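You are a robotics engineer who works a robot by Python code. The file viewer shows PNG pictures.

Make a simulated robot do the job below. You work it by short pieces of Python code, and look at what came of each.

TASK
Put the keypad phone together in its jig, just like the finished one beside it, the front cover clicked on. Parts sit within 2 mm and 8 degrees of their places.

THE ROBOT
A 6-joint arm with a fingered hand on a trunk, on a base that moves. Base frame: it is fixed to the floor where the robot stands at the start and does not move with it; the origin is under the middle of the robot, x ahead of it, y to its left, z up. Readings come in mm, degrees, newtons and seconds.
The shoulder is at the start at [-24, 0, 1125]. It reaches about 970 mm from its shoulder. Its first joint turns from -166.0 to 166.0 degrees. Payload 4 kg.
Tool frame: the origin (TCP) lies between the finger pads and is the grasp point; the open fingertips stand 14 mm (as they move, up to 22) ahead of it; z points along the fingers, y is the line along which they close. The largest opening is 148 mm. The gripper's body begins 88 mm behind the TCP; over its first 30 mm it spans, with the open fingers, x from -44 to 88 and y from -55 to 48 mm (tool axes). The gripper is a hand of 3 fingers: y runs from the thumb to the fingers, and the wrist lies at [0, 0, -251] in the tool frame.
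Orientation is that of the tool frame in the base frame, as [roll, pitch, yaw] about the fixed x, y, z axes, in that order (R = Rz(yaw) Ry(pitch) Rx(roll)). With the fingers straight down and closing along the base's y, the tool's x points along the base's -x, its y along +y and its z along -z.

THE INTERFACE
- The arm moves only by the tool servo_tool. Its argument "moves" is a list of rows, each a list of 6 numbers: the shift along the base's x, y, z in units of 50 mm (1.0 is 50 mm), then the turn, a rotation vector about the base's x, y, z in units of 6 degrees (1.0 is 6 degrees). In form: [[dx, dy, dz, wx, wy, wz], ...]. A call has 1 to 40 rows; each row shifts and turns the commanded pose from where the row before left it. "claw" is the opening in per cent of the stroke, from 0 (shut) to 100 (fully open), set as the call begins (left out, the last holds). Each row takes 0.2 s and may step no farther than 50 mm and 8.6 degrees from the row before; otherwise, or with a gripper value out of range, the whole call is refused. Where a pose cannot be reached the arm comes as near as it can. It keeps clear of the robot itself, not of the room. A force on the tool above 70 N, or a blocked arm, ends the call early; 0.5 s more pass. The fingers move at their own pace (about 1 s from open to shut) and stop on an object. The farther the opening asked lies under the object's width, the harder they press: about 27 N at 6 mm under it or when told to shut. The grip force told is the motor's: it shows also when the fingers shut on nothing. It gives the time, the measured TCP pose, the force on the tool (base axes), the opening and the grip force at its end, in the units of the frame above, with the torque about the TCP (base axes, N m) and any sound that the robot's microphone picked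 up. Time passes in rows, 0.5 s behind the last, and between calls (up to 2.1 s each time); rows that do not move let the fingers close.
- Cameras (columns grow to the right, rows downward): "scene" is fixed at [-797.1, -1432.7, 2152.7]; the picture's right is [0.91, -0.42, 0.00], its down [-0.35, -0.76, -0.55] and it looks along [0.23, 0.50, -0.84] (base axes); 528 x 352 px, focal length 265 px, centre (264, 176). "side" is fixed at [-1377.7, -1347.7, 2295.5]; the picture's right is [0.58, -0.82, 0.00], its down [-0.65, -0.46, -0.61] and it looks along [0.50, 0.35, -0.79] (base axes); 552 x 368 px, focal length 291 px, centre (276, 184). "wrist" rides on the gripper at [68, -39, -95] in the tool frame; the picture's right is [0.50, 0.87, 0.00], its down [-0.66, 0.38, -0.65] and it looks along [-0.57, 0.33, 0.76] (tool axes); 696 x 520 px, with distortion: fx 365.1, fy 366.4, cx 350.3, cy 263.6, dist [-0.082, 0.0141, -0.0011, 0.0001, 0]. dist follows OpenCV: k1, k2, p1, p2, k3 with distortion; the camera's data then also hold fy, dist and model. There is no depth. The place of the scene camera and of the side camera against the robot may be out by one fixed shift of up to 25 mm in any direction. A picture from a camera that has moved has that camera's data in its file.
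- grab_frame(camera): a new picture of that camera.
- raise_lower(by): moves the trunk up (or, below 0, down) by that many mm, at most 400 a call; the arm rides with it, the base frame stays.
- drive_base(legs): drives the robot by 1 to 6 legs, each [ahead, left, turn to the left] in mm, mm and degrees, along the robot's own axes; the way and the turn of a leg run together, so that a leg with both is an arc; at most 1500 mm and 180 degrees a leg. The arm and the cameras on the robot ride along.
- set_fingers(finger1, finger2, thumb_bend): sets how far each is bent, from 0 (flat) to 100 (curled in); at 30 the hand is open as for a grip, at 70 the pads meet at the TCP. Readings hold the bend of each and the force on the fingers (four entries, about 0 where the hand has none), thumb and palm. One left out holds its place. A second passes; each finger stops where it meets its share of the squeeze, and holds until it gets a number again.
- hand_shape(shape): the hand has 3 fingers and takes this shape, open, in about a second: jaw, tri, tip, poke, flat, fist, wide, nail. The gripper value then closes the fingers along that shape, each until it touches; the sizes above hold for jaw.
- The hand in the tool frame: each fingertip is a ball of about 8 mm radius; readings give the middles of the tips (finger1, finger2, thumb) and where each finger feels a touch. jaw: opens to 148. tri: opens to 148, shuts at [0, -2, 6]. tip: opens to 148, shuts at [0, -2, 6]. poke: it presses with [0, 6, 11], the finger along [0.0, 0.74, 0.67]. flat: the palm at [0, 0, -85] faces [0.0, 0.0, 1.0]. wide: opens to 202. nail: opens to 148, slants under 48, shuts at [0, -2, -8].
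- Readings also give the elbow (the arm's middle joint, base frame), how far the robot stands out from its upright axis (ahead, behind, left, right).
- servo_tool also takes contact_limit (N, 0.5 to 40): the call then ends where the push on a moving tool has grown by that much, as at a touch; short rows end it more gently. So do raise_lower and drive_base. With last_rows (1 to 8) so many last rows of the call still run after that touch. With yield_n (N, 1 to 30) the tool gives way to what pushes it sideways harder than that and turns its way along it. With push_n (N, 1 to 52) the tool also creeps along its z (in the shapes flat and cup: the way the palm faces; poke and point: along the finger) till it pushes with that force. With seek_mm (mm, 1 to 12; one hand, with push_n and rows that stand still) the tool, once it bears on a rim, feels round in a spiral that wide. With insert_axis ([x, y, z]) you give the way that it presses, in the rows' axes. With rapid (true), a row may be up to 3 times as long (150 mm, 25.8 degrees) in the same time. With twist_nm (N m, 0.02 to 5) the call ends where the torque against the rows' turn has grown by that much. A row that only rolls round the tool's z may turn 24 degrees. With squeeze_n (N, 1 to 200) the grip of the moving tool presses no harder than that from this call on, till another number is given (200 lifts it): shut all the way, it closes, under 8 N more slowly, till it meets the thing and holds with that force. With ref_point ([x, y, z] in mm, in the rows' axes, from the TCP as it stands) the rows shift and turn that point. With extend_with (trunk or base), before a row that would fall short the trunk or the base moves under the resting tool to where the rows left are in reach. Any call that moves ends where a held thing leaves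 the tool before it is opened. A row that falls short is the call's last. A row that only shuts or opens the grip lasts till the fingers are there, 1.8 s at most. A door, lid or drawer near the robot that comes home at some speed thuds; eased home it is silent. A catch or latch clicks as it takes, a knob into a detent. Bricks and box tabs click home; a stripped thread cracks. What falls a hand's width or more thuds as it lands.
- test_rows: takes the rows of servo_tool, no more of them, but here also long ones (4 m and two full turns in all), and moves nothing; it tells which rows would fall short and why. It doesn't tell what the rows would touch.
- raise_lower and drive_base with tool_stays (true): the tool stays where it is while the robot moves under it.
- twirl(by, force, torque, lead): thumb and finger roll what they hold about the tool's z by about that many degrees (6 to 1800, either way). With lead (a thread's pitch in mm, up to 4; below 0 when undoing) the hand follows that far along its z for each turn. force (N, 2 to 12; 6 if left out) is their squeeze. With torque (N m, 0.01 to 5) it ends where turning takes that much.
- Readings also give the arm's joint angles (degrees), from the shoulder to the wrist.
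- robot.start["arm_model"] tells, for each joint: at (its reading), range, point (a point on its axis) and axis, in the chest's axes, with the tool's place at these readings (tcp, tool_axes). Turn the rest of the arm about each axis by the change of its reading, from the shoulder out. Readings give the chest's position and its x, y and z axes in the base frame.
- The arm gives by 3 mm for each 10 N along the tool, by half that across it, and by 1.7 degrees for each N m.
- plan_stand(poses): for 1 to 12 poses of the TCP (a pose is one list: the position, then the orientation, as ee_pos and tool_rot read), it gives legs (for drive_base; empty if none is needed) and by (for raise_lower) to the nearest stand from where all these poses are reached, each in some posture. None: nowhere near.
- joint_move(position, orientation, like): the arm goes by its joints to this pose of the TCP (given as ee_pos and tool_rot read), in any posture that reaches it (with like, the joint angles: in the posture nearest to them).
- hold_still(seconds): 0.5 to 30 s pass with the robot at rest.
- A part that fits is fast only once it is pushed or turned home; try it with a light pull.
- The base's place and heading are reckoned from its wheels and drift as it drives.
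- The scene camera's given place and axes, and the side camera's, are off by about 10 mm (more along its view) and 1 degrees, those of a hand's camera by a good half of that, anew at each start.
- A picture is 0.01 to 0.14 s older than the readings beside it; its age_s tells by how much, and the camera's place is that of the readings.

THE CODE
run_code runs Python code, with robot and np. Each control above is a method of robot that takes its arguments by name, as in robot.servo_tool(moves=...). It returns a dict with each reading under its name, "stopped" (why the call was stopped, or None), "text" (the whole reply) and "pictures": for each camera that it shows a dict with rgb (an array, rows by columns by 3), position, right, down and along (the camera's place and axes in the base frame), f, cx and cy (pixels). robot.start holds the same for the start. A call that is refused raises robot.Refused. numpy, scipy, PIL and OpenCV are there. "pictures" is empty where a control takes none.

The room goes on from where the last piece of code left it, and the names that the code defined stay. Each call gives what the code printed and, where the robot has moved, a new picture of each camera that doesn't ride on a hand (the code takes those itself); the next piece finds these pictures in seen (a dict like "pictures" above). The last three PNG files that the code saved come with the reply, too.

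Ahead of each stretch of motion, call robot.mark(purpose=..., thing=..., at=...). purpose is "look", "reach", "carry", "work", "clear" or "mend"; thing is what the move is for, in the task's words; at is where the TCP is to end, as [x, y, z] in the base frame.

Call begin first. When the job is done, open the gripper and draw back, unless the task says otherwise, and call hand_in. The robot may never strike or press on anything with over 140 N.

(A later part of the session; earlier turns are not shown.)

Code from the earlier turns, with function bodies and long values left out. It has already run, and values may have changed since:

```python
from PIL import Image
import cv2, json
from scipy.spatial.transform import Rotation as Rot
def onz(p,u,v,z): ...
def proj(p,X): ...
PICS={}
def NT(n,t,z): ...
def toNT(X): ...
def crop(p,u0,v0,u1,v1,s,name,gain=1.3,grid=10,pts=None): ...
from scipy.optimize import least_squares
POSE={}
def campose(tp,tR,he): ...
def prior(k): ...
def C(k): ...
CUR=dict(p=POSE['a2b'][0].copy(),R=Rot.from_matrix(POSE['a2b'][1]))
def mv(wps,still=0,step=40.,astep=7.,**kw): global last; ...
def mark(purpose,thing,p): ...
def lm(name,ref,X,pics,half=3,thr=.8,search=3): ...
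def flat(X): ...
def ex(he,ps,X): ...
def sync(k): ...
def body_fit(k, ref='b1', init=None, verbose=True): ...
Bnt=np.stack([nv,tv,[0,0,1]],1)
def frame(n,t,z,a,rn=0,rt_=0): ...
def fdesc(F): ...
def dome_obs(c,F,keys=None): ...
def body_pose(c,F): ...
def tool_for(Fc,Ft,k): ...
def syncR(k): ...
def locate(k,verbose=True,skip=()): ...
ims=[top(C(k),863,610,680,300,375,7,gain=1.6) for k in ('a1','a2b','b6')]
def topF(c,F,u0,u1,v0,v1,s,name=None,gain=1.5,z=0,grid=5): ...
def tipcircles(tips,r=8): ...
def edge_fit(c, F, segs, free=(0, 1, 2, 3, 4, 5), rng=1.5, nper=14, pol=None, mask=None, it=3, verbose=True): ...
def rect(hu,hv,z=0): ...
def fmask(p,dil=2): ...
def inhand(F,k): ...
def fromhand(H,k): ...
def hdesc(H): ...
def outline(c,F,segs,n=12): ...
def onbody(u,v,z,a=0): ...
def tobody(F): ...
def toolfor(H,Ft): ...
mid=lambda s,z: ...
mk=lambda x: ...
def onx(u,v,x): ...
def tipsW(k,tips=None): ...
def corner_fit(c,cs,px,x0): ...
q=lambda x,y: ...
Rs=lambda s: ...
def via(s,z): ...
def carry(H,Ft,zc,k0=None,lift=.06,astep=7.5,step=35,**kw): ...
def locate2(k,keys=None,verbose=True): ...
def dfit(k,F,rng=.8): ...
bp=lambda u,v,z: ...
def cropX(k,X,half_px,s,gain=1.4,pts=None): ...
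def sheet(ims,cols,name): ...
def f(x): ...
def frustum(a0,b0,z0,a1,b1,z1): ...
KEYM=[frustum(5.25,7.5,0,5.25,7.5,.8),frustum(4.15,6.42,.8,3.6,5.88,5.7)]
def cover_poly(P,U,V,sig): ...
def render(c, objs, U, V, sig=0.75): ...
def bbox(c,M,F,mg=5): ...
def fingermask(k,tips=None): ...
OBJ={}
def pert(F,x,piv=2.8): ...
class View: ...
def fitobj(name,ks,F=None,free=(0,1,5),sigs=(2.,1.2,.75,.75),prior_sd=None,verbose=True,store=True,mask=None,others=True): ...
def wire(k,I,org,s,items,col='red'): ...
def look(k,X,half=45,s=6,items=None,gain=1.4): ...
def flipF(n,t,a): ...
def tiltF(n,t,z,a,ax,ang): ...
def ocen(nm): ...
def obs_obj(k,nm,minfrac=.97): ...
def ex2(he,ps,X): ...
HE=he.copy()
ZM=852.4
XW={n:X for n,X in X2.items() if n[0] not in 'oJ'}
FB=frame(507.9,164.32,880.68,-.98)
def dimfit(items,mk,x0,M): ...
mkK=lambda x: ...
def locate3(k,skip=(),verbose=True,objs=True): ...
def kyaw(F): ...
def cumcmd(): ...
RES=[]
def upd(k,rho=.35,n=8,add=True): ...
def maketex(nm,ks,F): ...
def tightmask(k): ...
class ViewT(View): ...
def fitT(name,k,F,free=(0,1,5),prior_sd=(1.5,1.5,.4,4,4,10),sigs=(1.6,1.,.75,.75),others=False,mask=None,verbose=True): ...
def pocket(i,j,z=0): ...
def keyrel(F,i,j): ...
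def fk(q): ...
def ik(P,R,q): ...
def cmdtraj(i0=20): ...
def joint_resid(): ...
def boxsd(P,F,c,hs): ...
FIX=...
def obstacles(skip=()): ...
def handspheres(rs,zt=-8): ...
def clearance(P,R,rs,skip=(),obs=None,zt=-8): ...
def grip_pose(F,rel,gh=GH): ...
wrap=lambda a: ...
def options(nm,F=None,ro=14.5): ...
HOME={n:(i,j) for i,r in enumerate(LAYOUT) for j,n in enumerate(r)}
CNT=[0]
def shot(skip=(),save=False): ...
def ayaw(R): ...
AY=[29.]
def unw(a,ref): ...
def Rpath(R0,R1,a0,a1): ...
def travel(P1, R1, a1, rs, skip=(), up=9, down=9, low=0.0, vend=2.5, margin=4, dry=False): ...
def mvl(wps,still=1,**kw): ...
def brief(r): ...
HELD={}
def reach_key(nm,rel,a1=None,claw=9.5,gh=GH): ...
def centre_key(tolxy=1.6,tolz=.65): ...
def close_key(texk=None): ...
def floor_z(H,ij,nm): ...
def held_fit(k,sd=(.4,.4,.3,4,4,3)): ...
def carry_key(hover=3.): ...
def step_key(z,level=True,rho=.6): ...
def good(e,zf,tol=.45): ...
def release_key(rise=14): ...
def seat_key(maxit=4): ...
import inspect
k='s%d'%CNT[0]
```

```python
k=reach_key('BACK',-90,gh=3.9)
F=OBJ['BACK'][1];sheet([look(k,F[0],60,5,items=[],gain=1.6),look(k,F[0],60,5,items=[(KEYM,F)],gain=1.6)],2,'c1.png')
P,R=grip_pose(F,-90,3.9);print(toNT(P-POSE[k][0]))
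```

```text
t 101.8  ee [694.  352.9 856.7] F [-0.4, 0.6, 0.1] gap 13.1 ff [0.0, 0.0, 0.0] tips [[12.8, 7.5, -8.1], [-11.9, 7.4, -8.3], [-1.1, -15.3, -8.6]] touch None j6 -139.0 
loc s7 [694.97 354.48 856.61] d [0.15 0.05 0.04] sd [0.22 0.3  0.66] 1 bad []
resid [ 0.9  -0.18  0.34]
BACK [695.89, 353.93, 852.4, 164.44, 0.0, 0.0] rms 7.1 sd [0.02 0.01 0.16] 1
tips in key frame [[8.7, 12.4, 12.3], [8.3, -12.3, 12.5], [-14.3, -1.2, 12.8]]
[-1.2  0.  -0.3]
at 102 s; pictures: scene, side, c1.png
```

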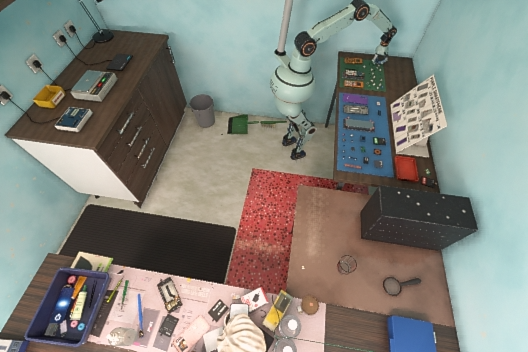

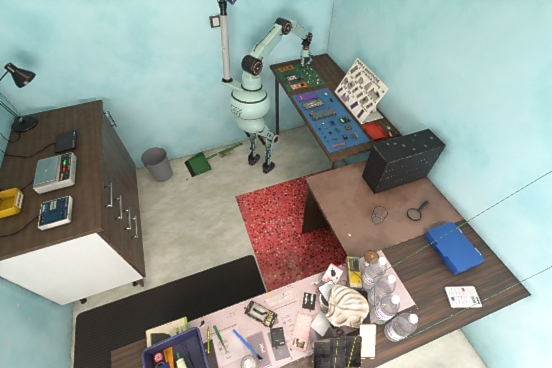

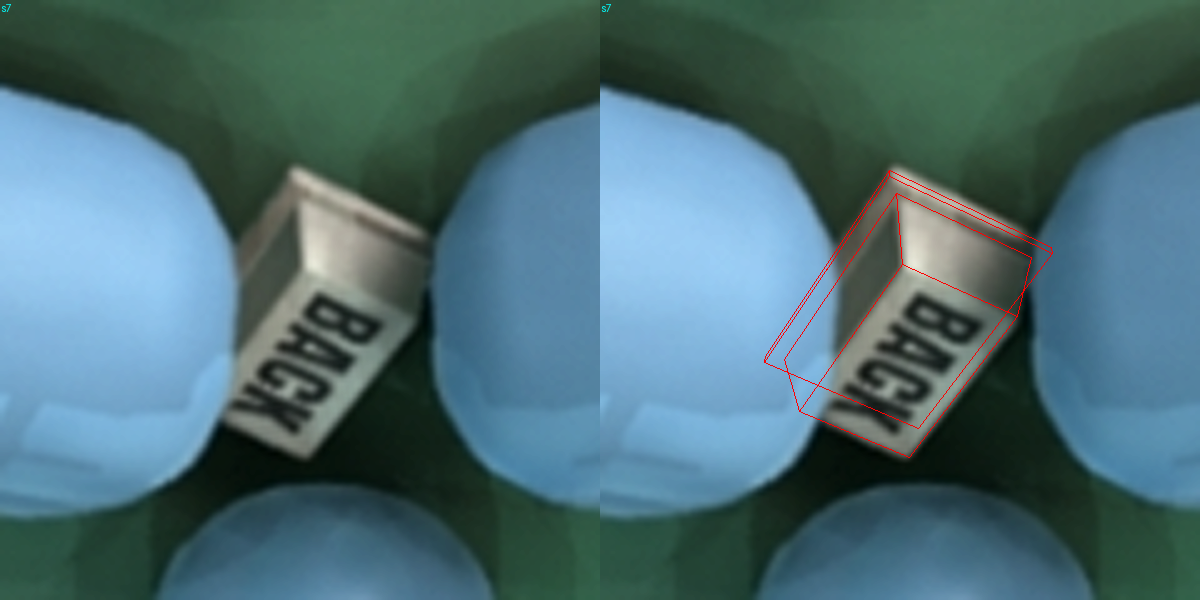

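```python
centre_key();close_key()
```

```text
off [-1.2  0.  -0.5] 0.7
t 103.0  ee [693.9 352.8 857.2] F [-0.46, -0.02, 0.86] gap 6.4 ff [2.8, 1.7, 2.1] tips [[8.1, 4.4, -7.6], [-9.8, 5.2, -7.9], [0.1, -10.8, -8.0]] touch [[5.9, 0.5, -1.6], [-5.7, 1.3, 0.4], [0.8, -6.4, 0.3]] j6 -139.0 
loc s8 [694.75 354.23 857.1 ] d [0.07 0.07 0.04] sd [0.22 0.3  0.66] 1 bad []
fitT BACK s8 [696.53, 354.49, 852.4, 163.2, 0.0, 0.0] rms 4.9 sd [0.04 0.02 0.29]
fitT BACK s8 [696.29, 354.67, 852.27, 166.28, 1.47, 3.19] rms 4.8 sd [0.06 0.13 0.21 0.51 0.59 0.42]
in hand [-0.74, -1.65, 4.7, 89.46, -0.16, 0.11]
at 103 s; pictures: scene, side, c1.png
```

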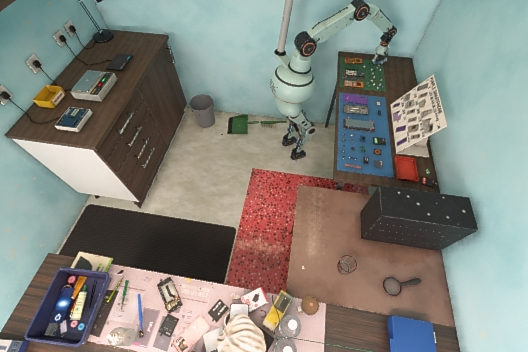

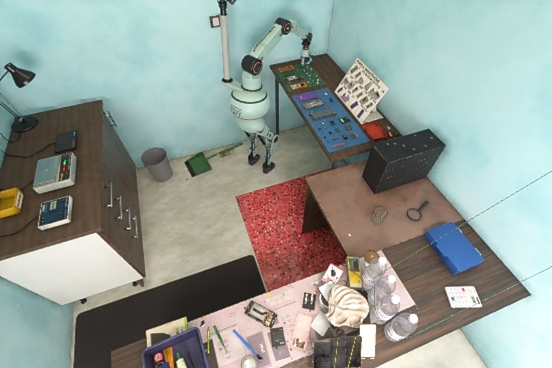

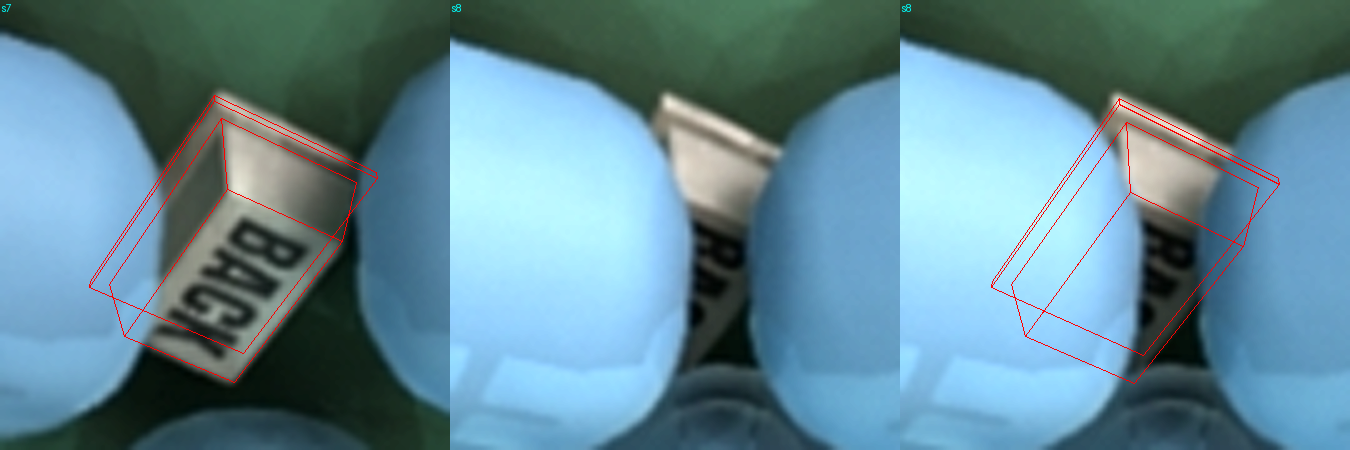

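```python
mark('carry','BACK key',toolfor(HELD['H'],pocket(0,2,1))[0])
mv([(CUR['p']+[0,0,5],CUR['R'],3)],still=1)
k=shot(['BACK']);upd(k);F=fromhand(HELD['H'],k);F6=fitT('BACK',k,F,free=range(6),prior_sd=(1,1,1,6,6,6));print(hdesc(inhand(F6,k)))
sheet([look(k,F[0],45,5,items=[],gain=2.),look(k,F[0],45,5,items=[(KEYM,F)],gain=2.),look(k,F[0],45,5,items=[(KEYM,F6)],gain=2.)],3,'c1.png')
```

```text
t 103.7  ee [691.  354.8 862.2] F [0.2, -0.3, -0.1] gap 6.2 ff [2.1, 1.3, 1.7] tips [[8.1, 4.4, -7.6], [-9.8, 5.2, -7.9], [0.1, -10.8, -8.0]] touch [[6.2, 1.5, 0.7], [-6.3, 0.9, -0.5], [0.6, -6.4, 0.3]] j6 -138.9 
loc s9 [693.16 355.09 862.36] d [ 0.35 -0.57 -0.02] sd [0.16 0.19 0.29] 2 bad []
resid [-0.9   0.4   0.97]
fitT BACK s9 [695.76, 355.62, 856.85, 158.08, -2.61, -9.71] rms 4.8 sd [0.08 0.11 0.15 0.38 0.78 0.43]
[-1.22, -2.36, 5.51, 84.17, -10.29, -0.05]
at 104 s; pictures: scene, side, c1.png
```

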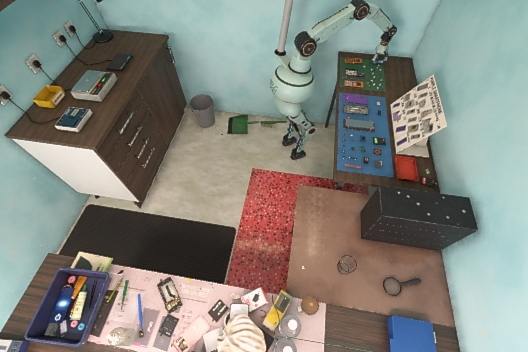

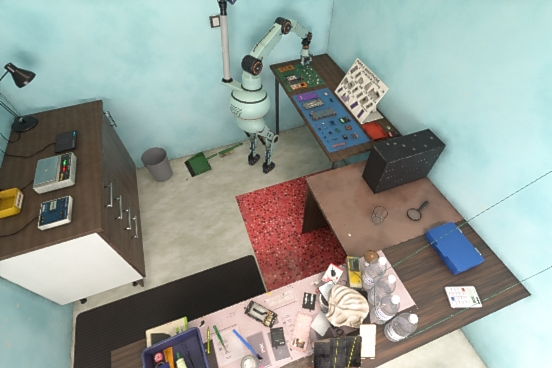

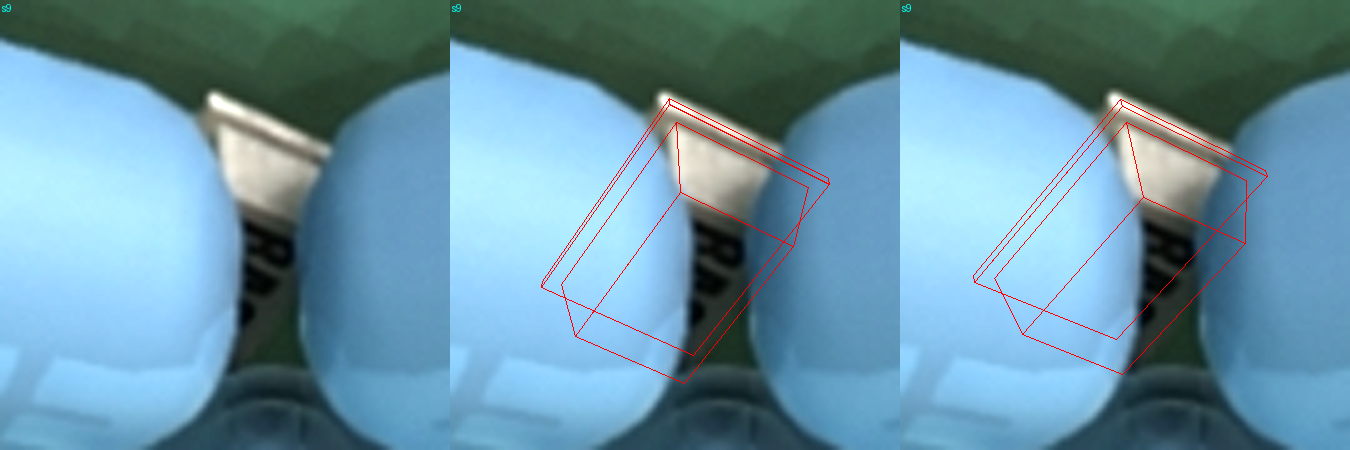

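```python
Image.fromarray(np.clip(PICS['s8']['rgb']*1.4,0,255).astype(np.uint8)).resize((1392,1040),Image.BICUBIC).save('a.png')
print(list(PICS.keys()));print(PICS['s8'].keys())
```

```text
['a1', 'a2', 'a2b', 'w0', 'b1', 'b2', 'b3', 'b4', 'b5', 'b6', 'd1', 'd2', 'd3', 'd4', 'd5', 'd6', 'd7', 'e1', 'e2', 'e3', 'e4', 'e5', 'e6', 'e7', 'e8', 'e9', 'e10', 'g1', 'g2', 'g3', 'g4', 'g5', 'k1', 'k2', 'k3', 'k4', 'k5', 'k6', 'k7', 'k8', 'k9', 's1', 's2', 's3', 's4', 's5', 's6', 's7', 's8', 's9']
dict_keys(['position', 'right', 'down', 'along', 'f', 'cx', 'cy', 'fy', 'dist', 'model', 'age_s', 'rgb', 'ee', 'rot', 'tips', 'sd', 'poses', 'fm', 'tm'])
at 104 s; pictures: a.png
```

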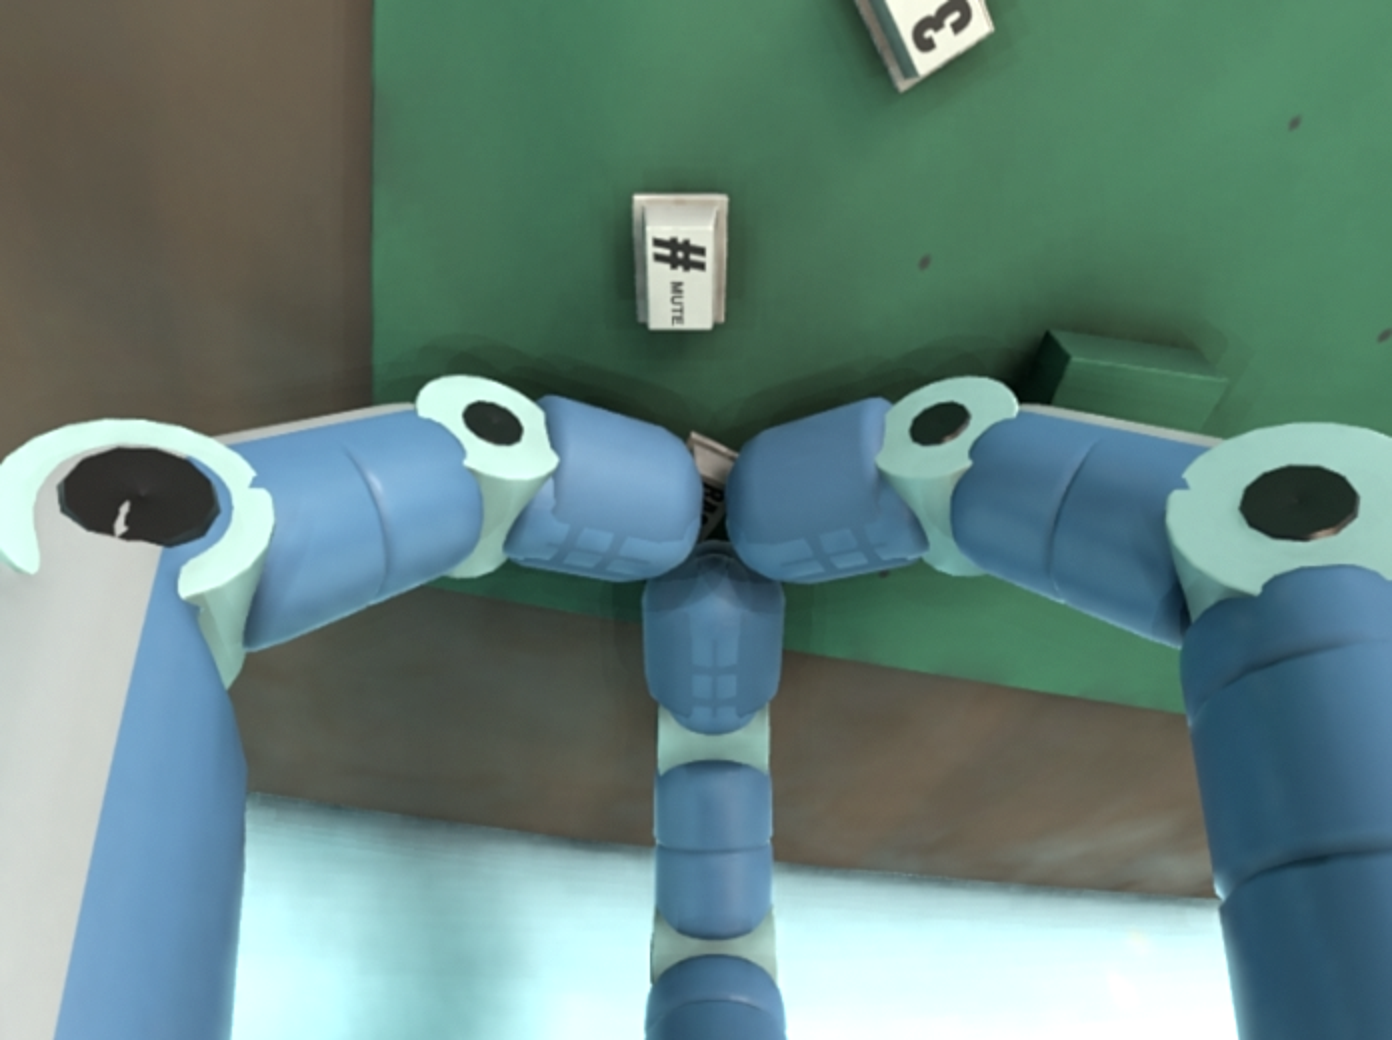

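```python
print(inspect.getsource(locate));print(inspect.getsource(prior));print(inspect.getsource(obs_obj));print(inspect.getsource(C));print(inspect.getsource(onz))
from scipy import ndimage as ndi
def specks(k):
    im=PICS[k]['rgb'].astype(np.float32);g=im[...,1];r=im[...,0]
    q=cv2.GaussianBlur((g-r)/(g+r+1),(0,0),.7);bg=cv2.medianBlur((q*400+60).clip(0,255).astype(np.uint8),15).astype(np.float32);bg=(bg-60)/400
    gl=cv2.GaussianBlur(g,(0,0),.7);gb=cv2.medianBlur(g.astype(np.uint8),15).astype(np.float32)
    d=(gb-gl)/(gb+5);green=(bg>.15)&(im[...,1]>0)&(cv2.medianBlur(im[...,2].astype(np.uint8),15)<gb*.9)
    green=cv2.erode(green.astype(np.uint8),np.ones((9,9),np.uint8))>0
    m=(d>.1)&green&(q<bg*.85);lab,n=ndi.label(m);out=[]
    for i,sl in enumerate(ndi.find_objects(lab),1):
        a=(lab[sl]==i).sum()
        if a<3 or a>90: continue
        cy,cx=ndi.center_of_mass(lab==i);R=int(np.ceil(np.sqrt(a/3.14)*1.4+3));y0,x0=int(round(cy)),int(round(cx))
        if y0<R+3 or x0<R+3 or y0>516-R or x0>692-R: continue
        Y,X=np.mgrid[y0-R-2:y0+R+3,x0-R-2:x0+R+3];rr=np.hypot(Y-cy,X-cx);P=gl[Y,X];ring=(rr>R)&(rr<R+2.5)
        A=np.c_[np.ones(ring.sum()),X[ring]-cx,Y[ring]-cy];co=np.linalg.lstsq(A,P[ring],rcond=None)[0]
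        if (A@co-P[ring]).std()>.03*co[0]: continue
        W=(1-P/(co[0]+co[1]*(X-cx)+co[2]*(Y-cy)))*(rr<=R);W=np.clip(W-.2*W.max(),0,None)
        out.append(((W*X).sum()/W.sum(),(W*Y).sum()/W.sum(),a))
    return np.array(out).reshape(-1,3)
SP={k:specks(k) for k in PICS if k in POSE}
allp=[]
for k,s in SP.items():
    for u,v,a in s:
        X=onz(C(k),np.array([[u,v]]),ZM);X=np.ravel(X);allp.append((k,toNT(X)[0],toNT(X)[1],u,v,np.linalg.norm(X-C(k)['position'])))
print(len(allp))
from scipy.cluster.hierarchy import fclusterdata
cl=fclusterdata(np.array([a[1:3] for a in allp]),2.0,'distance')
for c in np.unique(cl):
    A=[a for a,x in zip(allp,cl) if x==c]
    if len(A)>=3 or any(a[0] in('s7','s8','s9') for a in A):
        P=np.array([a[1:3] for a in A]);print(c,len(A),P.mean(0).round(2),P.std(0).round(2),' '.join(a[0] for a in A))
```

```text
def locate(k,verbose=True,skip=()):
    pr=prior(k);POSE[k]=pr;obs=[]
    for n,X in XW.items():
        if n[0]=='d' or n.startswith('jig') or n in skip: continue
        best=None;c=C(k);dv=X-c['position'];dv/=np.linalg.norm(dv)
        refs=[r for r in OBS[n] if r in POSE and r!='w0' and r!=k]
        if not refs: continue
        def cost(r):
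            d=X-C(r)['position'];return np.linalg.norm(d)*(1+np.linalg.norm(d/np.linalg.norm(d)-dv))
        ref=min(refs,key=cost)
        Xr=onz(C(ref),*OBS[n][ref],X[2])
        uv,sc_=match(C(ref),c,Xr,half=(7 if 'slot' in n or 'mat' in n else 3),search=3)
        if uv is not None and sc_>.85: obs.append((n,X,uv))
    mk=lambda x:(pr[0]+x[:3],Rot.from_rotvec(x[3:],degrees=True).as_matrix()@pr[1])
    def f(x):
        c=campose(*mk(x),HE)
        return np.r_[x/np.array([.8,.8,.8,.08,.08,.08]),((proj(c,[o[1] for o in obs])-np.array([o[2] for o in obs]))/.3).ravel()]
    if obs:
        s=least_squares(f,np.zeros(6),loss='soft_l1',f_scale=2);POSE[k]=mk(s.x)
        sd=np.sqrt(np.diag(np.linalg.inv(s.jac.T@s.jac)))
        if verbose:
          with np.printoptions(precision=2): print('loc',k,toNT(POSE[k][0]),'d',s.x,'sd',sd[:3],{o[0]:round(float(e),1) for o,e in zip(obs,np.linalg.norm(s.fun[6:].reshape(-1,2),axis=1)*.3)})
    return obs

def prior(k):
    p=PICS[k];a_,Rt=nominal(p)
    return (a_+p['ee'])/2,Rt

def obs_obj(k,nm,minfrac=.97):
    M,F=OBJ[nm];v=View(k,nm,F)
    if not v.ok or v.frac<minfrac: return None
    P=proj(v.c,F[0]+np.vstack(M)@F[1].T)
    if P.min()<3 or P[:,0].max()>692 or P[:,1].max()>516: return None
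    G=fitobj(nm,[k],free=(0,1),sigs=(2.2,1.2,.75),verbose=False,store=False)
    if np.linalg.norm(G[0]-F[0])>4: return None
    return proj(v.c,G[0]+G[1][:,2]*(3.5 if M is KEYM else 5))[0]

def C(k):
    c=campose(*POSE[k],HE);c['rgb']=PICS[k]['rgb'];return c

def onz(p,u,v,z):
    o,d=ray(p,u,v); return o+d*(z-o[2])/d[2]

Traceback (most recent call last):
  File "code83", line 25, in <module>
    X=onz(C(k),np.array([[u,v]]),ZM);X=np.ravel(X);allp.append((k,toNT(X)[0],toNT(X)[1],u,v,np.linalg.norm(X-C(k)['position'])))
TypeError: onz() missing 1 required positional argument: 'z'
at 104 s; pictures: none, as the robot has not moved
```

```python
allp=[]
for k,s in SP.items():
    for u,v,a in s:
        X=onz(C(k),u,v,ZM);allp.append((k,*np.ravel(Bnt.T@X)[:2],u,v,np.linalg.norm(X-C(k)['position'])))
print(len(allp))
from scipy.cluster.hierarchy import fclusterdata
cl=fclusterdata(np.array([a[1:3] for a in allp]),2.0,'distance')
for c in np.unique(cl):
    A=[a for a,x in zip(allp,cl) if x==c]
    if len(A)>=3 or any(a[0] in('s7','s8','s9') for a in A):
        P=np.array([a[1:3] for a in A]);print(c,len(A),P.mean(0).round(2),P.std(0).round(2),' '.join(a[0] for a in A))
print({n:toNT(X).tolist() for n,X in XW.items() if n[0]!='d' or n[1]=='i'})
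```

```text
92
1 3 [444.4 207.1] [0.3 0.4] b6 e8 e10
3 4 [678.4 315.6] [0.1 0.1] d3 s7 s8 s9
4 10 [644.8 290.4] [0.3 0.5] d1 d2 d4 d5 d6 d7 e8 s7 s8 s9
5 6 [605.2 336.9] [0.4 0.4] d2 d3 d4 d5 d6 d7
6 13 [613. 308.] [0.3 0.4] d1 d2 d3 d4 d5 d6 d7 k1 k2 k3 k4 k5 s9
7 7 [607.1 307.2] [0.3 0.5] d1 d2 d3 d4 d5 d6 d7
8 13 [509.3 120.9] [0.1 0.1] b3 b6 g1 g2 g3 g4 k6 k7 k8 k9 s4 s5 s6
9 12 [519.5 121.3] [0.1 0.1] b6 g1 g2 g3 g4 k6 k7 k8 k9 s4 s5 s6
10 10 [619.9 213.3] [0.2 0.3] e1 e2 e3 e4 e5 e6 e7 k2 k3 k4
11 6 [676.7 187.1] [0.2 0.1] e2 k1 k2 k3 k4 k5
12 4 [617.5 159.4] [0.1 0. ] e1 s1 s2 s3
{'matFL': [741.9806392533166, 385.5318840085151, 852.343455131934], 'matFR': [735.8434817876997, 25.477973469942086, 852.4167339902666], 'dispFL': [659.5488335456268, 364.429241230307, 862.2549435497577], 'dispNL': [624.5676463073078, 356.87225257064836, 862.3494046740816], 'covslot': [570.9250347187988, 353.31533508035784, 861.5339636808343], 'finslot': [565.9742387581246, 64.87094614237017, 864.4323260375828], 'speck1': [444.56390918668166, 207.26981245306962, 852.2980635460655], 'speck2': [509.4524792989548, 120.89353209966015, 852.4113564410696], 'speck3': [519.5592559795518, 121.33315533868308, 852.3847553431725], 'jigNL': [427.6903100967723, 198.6529666580236, 855.7836906378406], 'jigFR': [588.3542296512172, 130.38139427485672, 857.6041169833258], 'jigFL': [590.0589639576241, 195.24894134299905, 856.9478455672694], 'tick8': [417.74576038756516, 211.58916113600438, 852.4321053765815], 'tick9': [418.33102163809014, 231.6456134218917, 852.3698114581374], 'tick10': [418.46155889672934, 251.59105256744903, 852.4495649631358], 'tick11': [418.8344675443068, 271.7576650671919, 852.2786185422354], 'tick12': [419.27996470993116, 291.83019051081305, 852.3210411796086], 'tick13': [418.54441472675325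, 310.97713574352974, 852.5418686686805], 'tick14': [418.90404113590546, 331.0350661889726, 852.5028938289205], 'tick15': [419.2136016727435, 351.15395201551706, 852.4606619229214], 'tick16': [419.6145224114078, 371.41061410925084, 852.306437974777], 'sp4': [513.2758590415921, 306.67844076926616, 852.3543666712187], 'sp5': [613.5248950233463, 308.087725567993, 852.3431943197907], 'sp6': [646.6155363904312, 153.45187834108438, 852.487441134359], 'sp7': [644.2350918807937, 288.82483062500734, 852.4124213821253], 'fMENU': [512.400038523147, 81.92937626321682, 866.7940387293193], 'fCALL': [499.97984878891197, 82.11023489797168, 866.6666846152959], 'fTORCH': [512.2777528237933, 64.93266296063358, 866.526554931953], 'fOK': [499.71173483661545, 65.19168894459571, 866.8068376939975], 'fBACK': [511.94839145972486, 47.97259781287036, 866.517792672402], 'f1': [487.50838779490556, 82.42692532685999, 866.6575103516386]}
at 104 s; pictures: none, as the robot has not moved
```

```python
good_cl=[c for c in np.unique(cl) if (cl==c).sum()>=3]
ks=sorted({a[0] for a,c in zip(allp,cl) if c in good_cl});new=['s7','s8','s9']
ob=[(ks.index(a[0]),good_cl.index(c),a[3],a[4]) for a,c in zip(allp,cl) if c in good_cl]
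X0=np.array([np.mean([a[1:3] for a,x in zip(allp,cl) if x==c],0) for c in good_cl])
base={k:(prior(k) if k in new else POSE[k]) for k in ks}
kob={k:[(ocen(nm),obs_obj(k,nm)) for nm in (['#','BACK'] if k=='s7' and False else ['#'])] for k in new}
def mkp(k,x): return base[k][0]+x[:3],Rot.from_rotvec(x[3:],degrees=True).as_matrix()@base[k][1]
def f(x):
    xs=x[:6*len(ks)].reshape(-1,6);S=x[6*len(ks):].reshape(-1,2);r=[]
    for i,k in enumerate(ks):
        c=campose(*mkp(k,xs[i]),HE);r.append(xs[i]/np.array([.7]*3+[.08]*3 if k in new else [.25]*3+[.06]*3))
        o=[q for q in ob if q[0]==i];r.append(((proj(c,[NT(*S[q[1]],ZM) for q in o])-np.array([q[2:] for q in o]))/.2).ravel())
        for X,uv in kob.get(k,[]):
            if uv is not None: r.append((proj(c,X)[0]-uv)/.6)
    return np.concatenate(r)
s=least_squares(f,np.r_[np.zeros(6*len(ks)),X0.ravel()],loss='soft_l1',f_scale=2)
SPK=s.x[6*len(ks):].reshape(-1,2);print(SPK.round(2),np.sqrt((s.fun**2).mean()))
sd=np.sqrt(np.diag(np.linalg.inv(s.jac.T@s.jac)))
for k in new:
    i=ks.index(k);print(k,toNT(mkp(k,s.x[6*i:6*i+6])[0]),s.x[6*i:6*i+6].round(2),sd[6*i:6*i+3].round(2))
print({k:s.x[6*i:6*i+3].round(2).tolist() for i,k in enumerate(ks)})
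```

```text
[[444.4 207.2]
 [678.4 315.7]
 [644.8 290.1]
 [605.3 336.4]
 [613.1 307.8]
 [607.1 306.8]
 [509.3 120.9]
 [519.5 121.3]
 [619.9 213.4]
 [677.1 186.9]
 [617.5 159.4]] 0.5547671358850379
s7 [694.9 354.6 856.6] [ 0.2  0.2  0.1  0.   0.  -0.1] [0.1 0.1 0.2]
s8 [694.7 354.3 857.1] [ 0.1  0.2  0.   0.   0.  -0.1] [0.1 0.1 0.2]
s9 [693.2 355.1 862.4] [ 0.4 -0.6  0.1  0.   0.   0. ] [0.1 0.1 0.2]
{'b3': [-0.14, -0.07, -0.01], 'b6': [-0.06, 0.0, -0.12], 'd1': [-0.02, 0.05, 0.06], 'd2': [0.35, -0.32, -0.24], 'd3': [0.01, 0.0, 0.02], 'd4': [-0.96, -0.64, 0.27], 'd5': [-0.94, -0.63, 0.34], 'd6': [-0.31, -0.74, -0.02], 'd7': [0.29, -0.44, -0.37], 'e1': [-0.04, 0.02, -0.03], 'e10': [0.5, 0.34, -0.14], 'e2': [-0.05, -0.02, -0.01], 'e3': [0.12, 0.57, 0.04], 'e4': [0.1, 0.4, 0.04], 'e5': [0.02, 0.36, -0.02], 'e6': [0.03, 0.49, -0.02], 'e7': [0.27, 0.19, 0.13], 'e8': [0.19, -0.48, 0.47], 'g1': [0.0, 0.02, 0.0], 'g2': [-0.22, -0.17, -0.02], 'g3': [-0.21, -0.2, -0.01], 'g4': [0.05, -0.0, -0.01], 'k1': [0.03, -0.12, 0.17], 'k2': [-0.15, 0.01, 0.33], 'k3': [-0.04, -0.2, 0.23], 'k4': [-0.03, -0.19, 0.22], 'k5': [-0.16, 0.07, 0.36], 'k6': [0.03, 0.0, 0.02], 'k7': [0.03, 0.05, -0.0], 'k8': [0.08, 0.09, 0.03], 'k9': [0.13, -0.03, 0.06], 's1': [0.09, -0.08, 0.09], 's2': [0.03, -0.04, 0.04], 's3': [0.05, -0.02, 0.04], 's4': [0.04, 0.05, 0.0], 's5': [-0.02, -0.01, 0.0], 's6': [0.06, 0.04, 0.03], 's7': [0.2, 0.18, 0.08], 's8': [0.11, 0.19, 0.04], 's9': [0.37, -0.57, 0.06]}
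at 104 s; pictures: none, as the robot has not moved
```

```python
src=inspect.getsource(locate3)
src=src.replace("    mk=lambda x:(pr[0]","""    sp=specks(k)
    if len(sp):
        for i,q in enumerate(SPK):
            X=NT(*q,ZM)
            if (X-C(k)['position'])@C(k)['along']<20: continue
            d=np.linalg.norm(sp[:,:2]-proj(C(k),X)[0],axis=1)
            if d.min()<5 and not any(np.linalg.norm(it[1]-X)<2 for it in items): items.append(('S%d'%i,X,sp[d.argmin(),:2],.25))
    mk=lambda x:(pr[0]""")
import linecache
def redefine(src,name):
    fn='<def_%s_%d>'%(name,np.random.randint(1e9));linecache.cache[fn]=(len(src),None,src.splitlines(True),fn);exec(compile(src,fn,'exec'),globals())
redefine(src,'locate3')
k=carry_key(3)
```

```text
t 109.6  ee [515.5 148.4 889.4] F [0.0, 0.4, -0.4] gap 5.7 ff [1.5, 1.6, 1.6] tips [[8.1, 4.4, -7.6], [-10.0, 5.1, -8.0], [0.1, -12.6, -7.5]] touch [[5.3, 1.4, -1.6], [-6.9, 1.3, -0.7], [-2.4, -7.7, 0.2]] j6 4.7 
loc s10 [515.45 148.08 888.85] d [-0.58  0.69  0.09] sd [0.02 0.02 0.04] 29 bad ['J32']
resid [-1.17  0.29  0.53]
key vs pocket [-1.37, 0.53, 3.48, 3.55, 0.19, -8.8] in hand [-0.32, -1.91, 4.69, 92.63, 8.78, 0.13]
floor 1.5
at 110 s; pictures: scene, side, c1.png
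```

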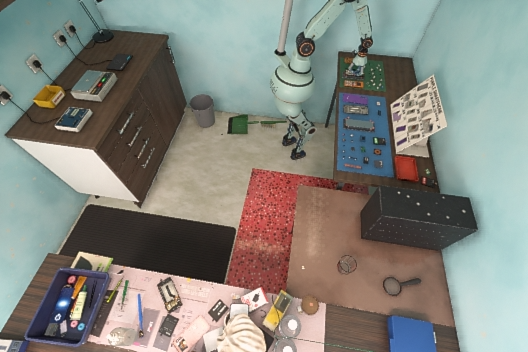

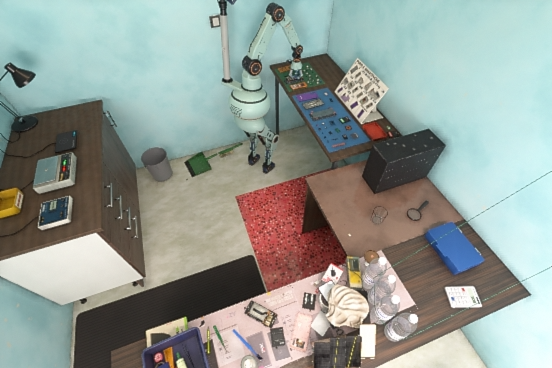

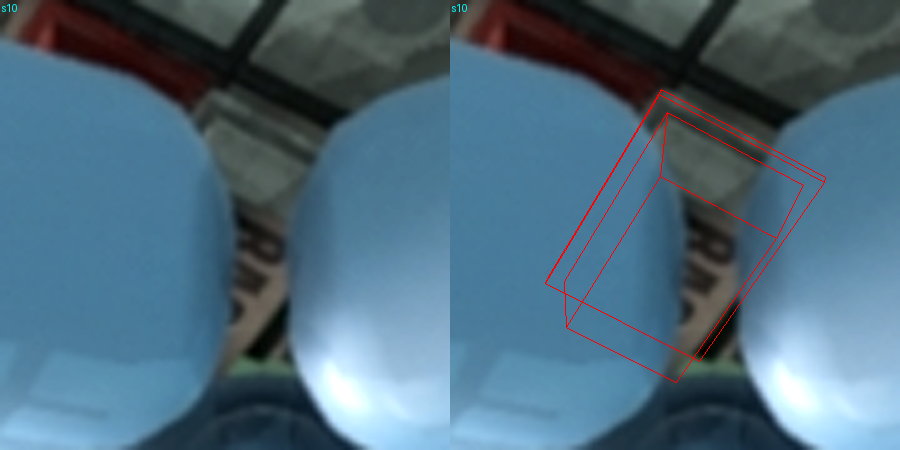

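```python
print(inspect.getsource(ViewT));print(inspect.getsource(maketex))
H0=inhand(fitT('BACK','s8',OBJ['BACK'][1] if 'BACK' in OBJ else frame(696.53,354.49,852.4,163.2),verbose=False),'s8');print(hdesc(H0))
ims=[]
for k,g in (('s8',1.8),('s9',1.8),('s10',3.5)):
    ims.append(crop(PICS[k],335,205,380,280,10,None,gain=g,grid=0))
sheet(ims,3,'a.png')
for fr in [(0,1),(0,1,5)]:
    F=fitT('BACK','s10',fromhand(H0,'s10'),free=fr);print(hdesc(inhand(F,'s10')),keyrel(F,0,2).round(2).tolist())
```

```text
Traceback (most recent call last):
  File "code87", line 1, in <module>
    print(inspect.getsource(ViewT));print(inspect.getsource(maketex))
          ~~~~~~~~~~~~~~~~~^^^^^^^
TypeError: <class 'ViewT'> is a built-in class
at 110 s; pictures: none, as the robot has not moved
```

```python
H0=inhand(fitT('BACK','s8',frame(696.53,354.49,852.4,163.2),verbose=False),'s8');print(hdesc(H0))
ims=[]
for k,g in (('s8',1.8),('s9',1.8),('s10',3.5)):
    ims.append(crop(PICS[k],335,205,380,280,10,None,gain=g,grid=0))
sheet(ims,3,'a.png')
for fr in [(0,1),(0,1,5)]:
    F=fitT('BACK','s10',fromhand(H0,'s10'),free=fr);print(hdesc(inhand(F,'s10')),keyrel(F,0,2).round(2).tolist())
```

```text
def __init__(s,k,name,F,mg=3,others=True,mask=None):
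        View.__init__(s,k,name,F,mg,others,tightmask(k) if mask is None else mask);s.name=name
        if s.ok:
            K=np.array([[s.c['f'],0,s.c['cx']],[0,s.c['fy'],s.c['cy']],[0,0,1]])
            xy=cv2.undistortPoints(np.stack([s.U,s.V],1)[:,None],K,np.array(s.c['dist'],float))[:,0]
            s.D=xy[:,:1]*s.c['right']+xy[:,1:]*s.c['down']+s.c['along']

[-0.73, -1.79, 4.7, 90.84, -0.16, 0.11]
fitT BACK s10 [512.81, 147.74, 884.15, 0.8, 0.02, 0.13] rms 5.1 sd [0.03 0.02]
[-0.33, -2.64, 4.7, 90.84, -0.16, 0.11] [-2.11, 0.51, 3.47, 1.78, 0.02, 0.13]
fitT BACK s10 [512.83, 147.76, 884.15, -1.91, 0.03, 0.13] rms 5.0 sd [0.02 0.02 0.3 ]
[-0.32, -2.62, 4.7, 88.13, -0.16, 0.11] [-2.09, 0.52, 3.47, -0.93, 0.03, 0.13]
at 110 s; pictures: a.png
```

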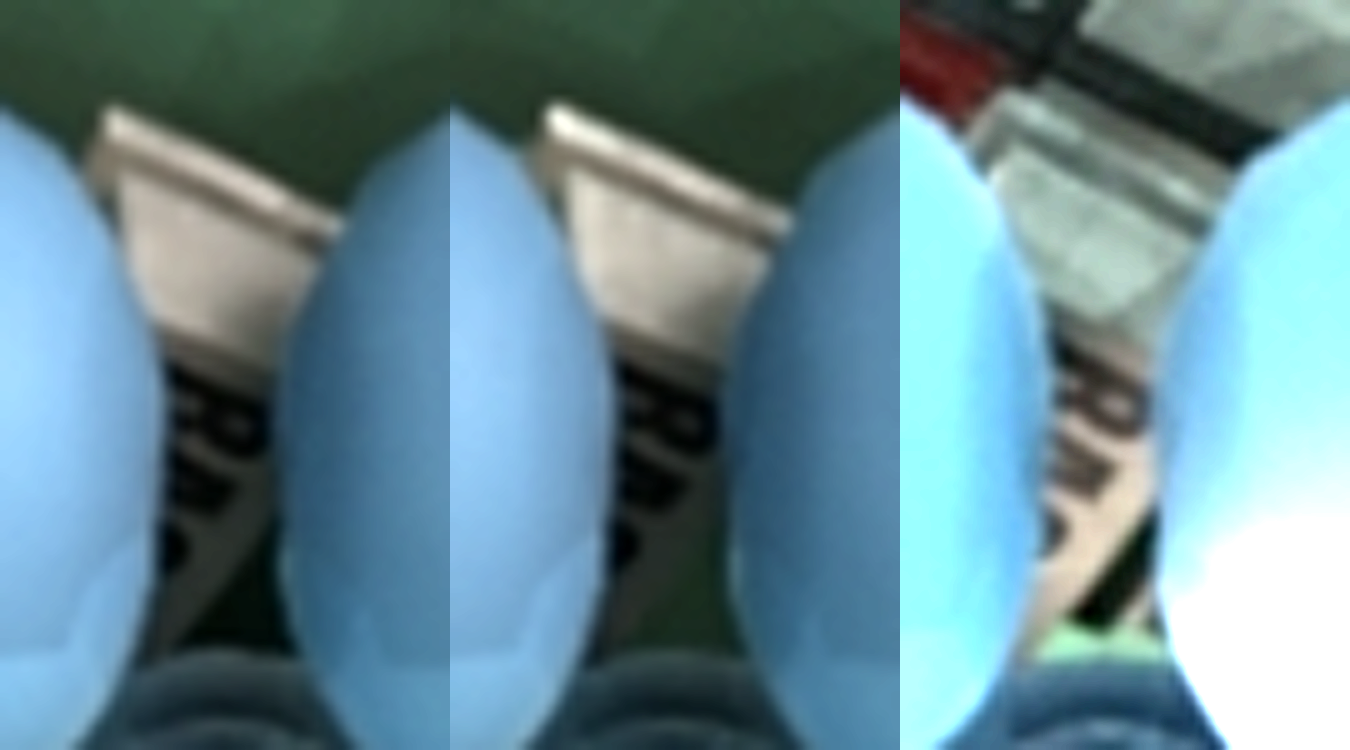

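```python
def held_fit(k,sd=(.6,.6,.3,4,4,.35)):
    nm=HELD['nm'];F=fitT(nm,k,fromhand(HELD['H'],k),free=(0,1,5),prior_sd=sd,sigs=(1.3,1,.75),verbose=False)
    HELD['H']=inhand(F,k);HELD['kl']=k;e=keyrel(F,*HOME[nm]);HELD['e']=e
    print('key vs pocket',e.round(2).tolist(),'in hand',hdesc(HELD['H']));return F,e
HELD['H']=H0;held_fit('s10')
HELD['zf']=1.3
ok=seat_key(3);print(ok)
```

```text
key vs pocket [-2.06, 0.52, 3.47, 1.04, 0.02, 0.13] in hand [-0.32, -2.6, 4.7, 90.1, -0.16, 0.11]
t 110.3 STOP stopped in row 2: the held thing left the tool; the commanded pose is now the measured one ee [515.  148.5 889.4] F [0.0, 0.2, 0.2] gap 3.4 ff [0.0, 0.0, 0.1] tips [[8.4, 5.0, -8.2], [-8.3, 4.9, -6.9], [-0.2, -9.5, -7.7]] touch None j6 4.7 
loc s11 [514.91 148.13 888.92] d [-0.56  0.72  0.16] sd [0.02 0.02 0.05] 28 bad []
resid [-2.8   0.68  2.25]
key vs pocket [-2.01, 0.51, 3.54, 1.09, 0.06, 0.1] in hand [-0.39, -2.0, 4.7, 90.13, -0.16, 0.11]
t 111.0  ee [515.7 147.2 888.5] F [-0.9, 0.3, 0.8] gap 3.4 ff [0.1, 0.1, 1.3] tips [[8.4, 5.0, -8.2], [-8.3, 4.9, -6.9], [-0.3, -9.0, -7.7]] touch [None, None, [-0.6, -5.0, -1.0]] j6 5.6 
loc s12 [515.9  148.3  887.34] d [ 0.14  0.39 -0.39] sd [0.02 0.02 0.05] 29 bad ['J32', 'p02', 'S8']
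resid [-2.31  1.02  1.65]
key vs pocket [-0.98, 0.8, 1.96, 0.09, 0.04, 0.13] in hand [-0.32, -1.96, 4.7, 90.13, -0.16, 0.11]
t 111.5  ee [515.3 146.5 888. ] F [0.1, 0.1, -0.5] gap 3.4 ff [0.0, 0.0, 0.4] tips [[8.4, 5.0, -8.2], [-8.3, 4.9, -6.9], [-0.3, -9.0, -7.7]] touch [None, None, [4.8, -4.1, -0.9]] j6 5.4 
loc s13 [515.29 147.28 887.34] d [ 0.14  0.75 -0.17] sd [0.02 0.02 0.05] 27 bad []
resid [-2.52  0.35  1.38]
key vs pocket [-0.72, -0.01, 1.96, 0.08, 0.08, 0.12] in hand [-0.1, -1.1, 4.7, 90.15, -0.16, 0.11]
False
at 112 s; pictures: scene, side, c1.png
```

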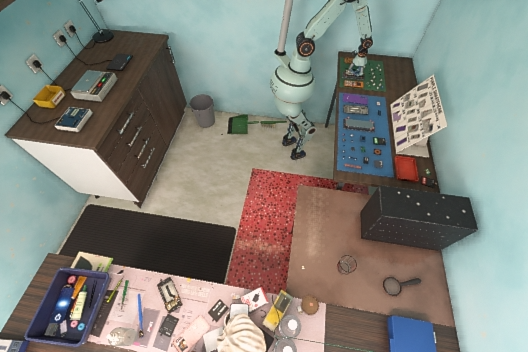

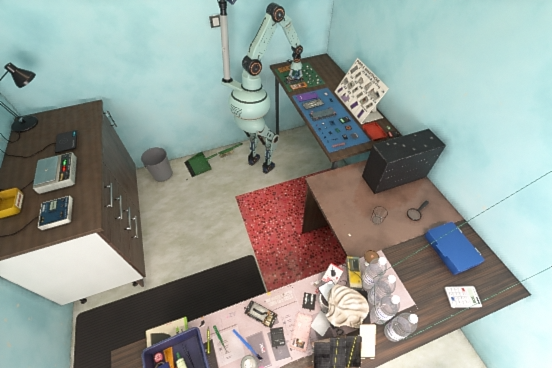

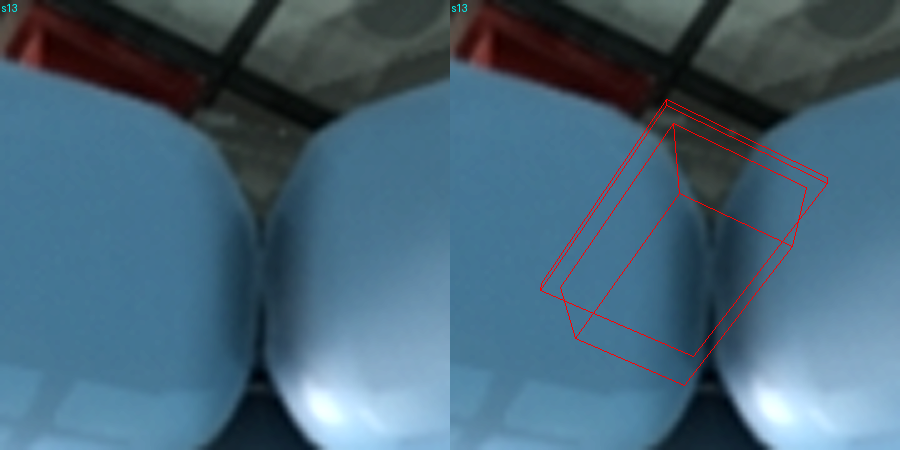

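```python
RES[:]=RES[-3:];upd('s13',add=False)
mark('mend','BACK key',CUR['p']+[0,0,12])
mv([(CUR['p']+[0,0,4],CUR['R'],5),(CUR['p']+[0,0,12],CUR['R'],6)],still=1,claw=9.5)
k=shot();upd(k)
F=pocket(0,2,1.)
sheet([look(k,F[0],55,6,items=[],gain=2.2),look(k,F[0],55,6,items=[(KEYM,pocket(0,2,.5))],gain=2.2)],2,'c2.png')
```

```text
resid [-0.4  -0.25 -0.08]
t 112.5  ee [515.6 146.  898.7] F [0.3, -0.6, -0.2] gap 14.4 ff [0.1, 0.0, 0.0] tips [[13.4, 7.8, -7.9], [-12.5, 7.4, -8.9], [0.5, -15.5, -7.5]] touch None j6 5.8 
loc s14 [516.27 147.31 899.  ] d [0.21 0.67 0.87] sd [0.03 0.02 0.05] 28 bad []
resid [ 0.44 -0.16 -0.31]
at 113 s; pictures: scene, side, c2.png
```

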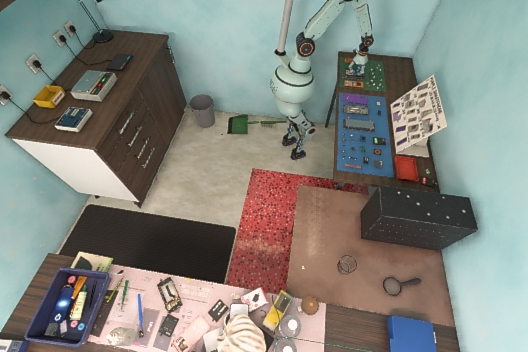

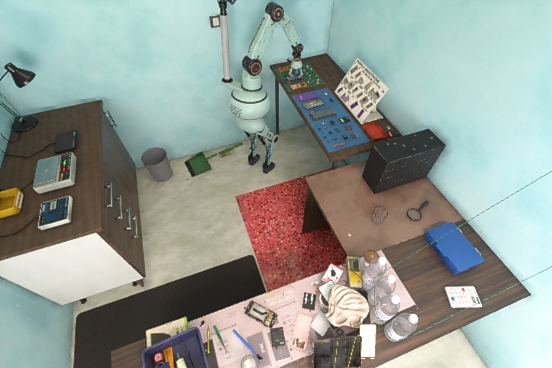

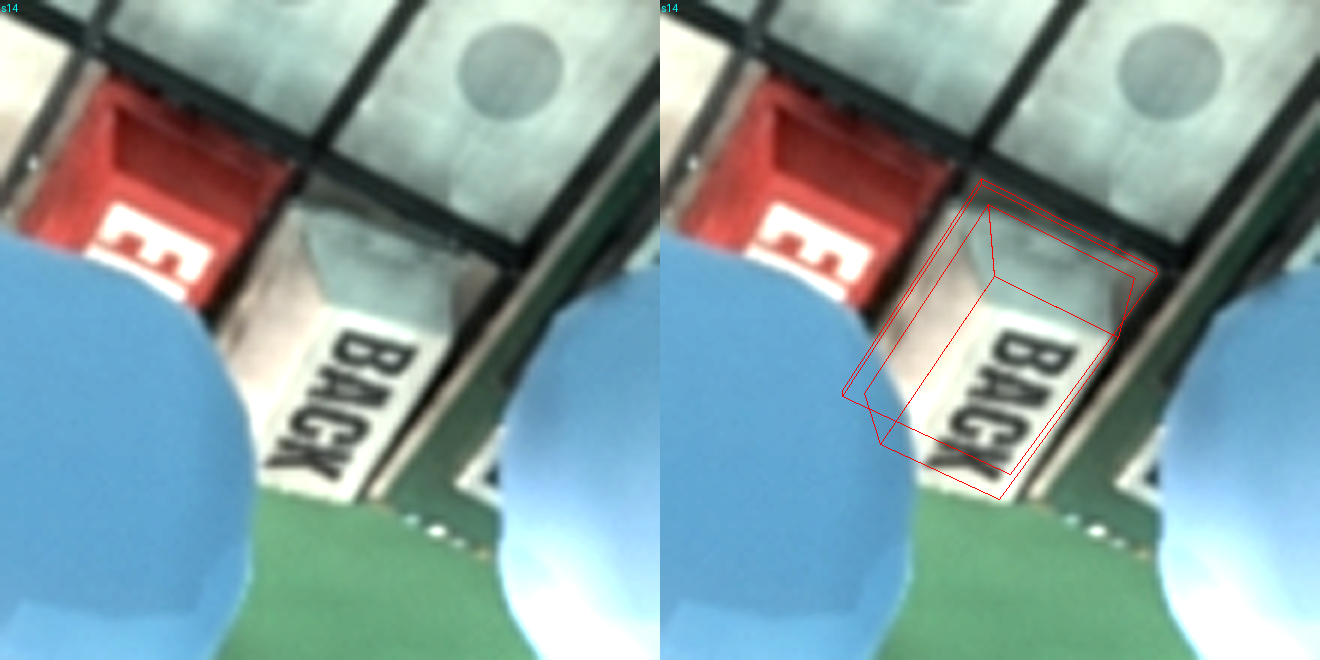

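```python
OBJ['BACK']=(KEYM,onbody(7.3-.6,-17-.6,1.3,3))
F=fitT('BACK',k,OBJ['BACK'][1],free=range(6),prior_sd=(2,2,.7,10,10,10),sigs=(2.5,1.6,1,.75,.75),others=True)
F=fitT('BACK',k,F,free=range(6),prior_sd=(2,2,.7,10,10,10),sigs=(1,.75,.75),others=True)
print(keyrel(F,0,2).round(2).tolist())
co=F[0]+np.array([[a,b,0] for a in(-5.3,5.3) for b in (-7.5,7.5)])@F[1].T
print(((co-pocket(0,2)[0])@FB[1]).round(2).tolist())
FE=fitT('END',k,OBJ['END'][1],free=range(6),prior_sd=(1,1,.5,6,6,5),others=True);print(keyrel(FE,1,2).round(2).tolist())
sheet([look(k,F[0],40,8,items=[],gain=1.6),look(k,F[0],40,8,items=[(KEYM,F)],gain=1.6)],2,'c2.png')
```

```text
fitT BACK s14 [514.32, 146.46, 881.39, 3.93, -0.36, 11.33] rms 6.0 sd [0.03 0.03 0.06 0.22 0.3  0.18]
fitT BACK s14 [514.16, 146.71, 881.75, 3.99, -0.11, 11.59] rms 6.0 sd [0.02 0.03 0.05 0.21 0.3  0.18]
[-0.74, -0.5, 1.07, 4.95, -0.31, 11.59]
[[-5.27, -8.43, 2.04], [-6.55, 6.51, 2.22], [5.08, -7.52, -0.09], [3.79, 7.43, 0.09]]
fitT END s14 [502.15, 148.14, 881.66, -3.02, 3.04, 4.21] rms 6.2 sd [0.04 0.06 0.12 0.48 0.47 0.31]
[-0.27, 0.72, 0.98, -2.04, 2.96, 4.26]
at 113 s; pictures: c2.png
```

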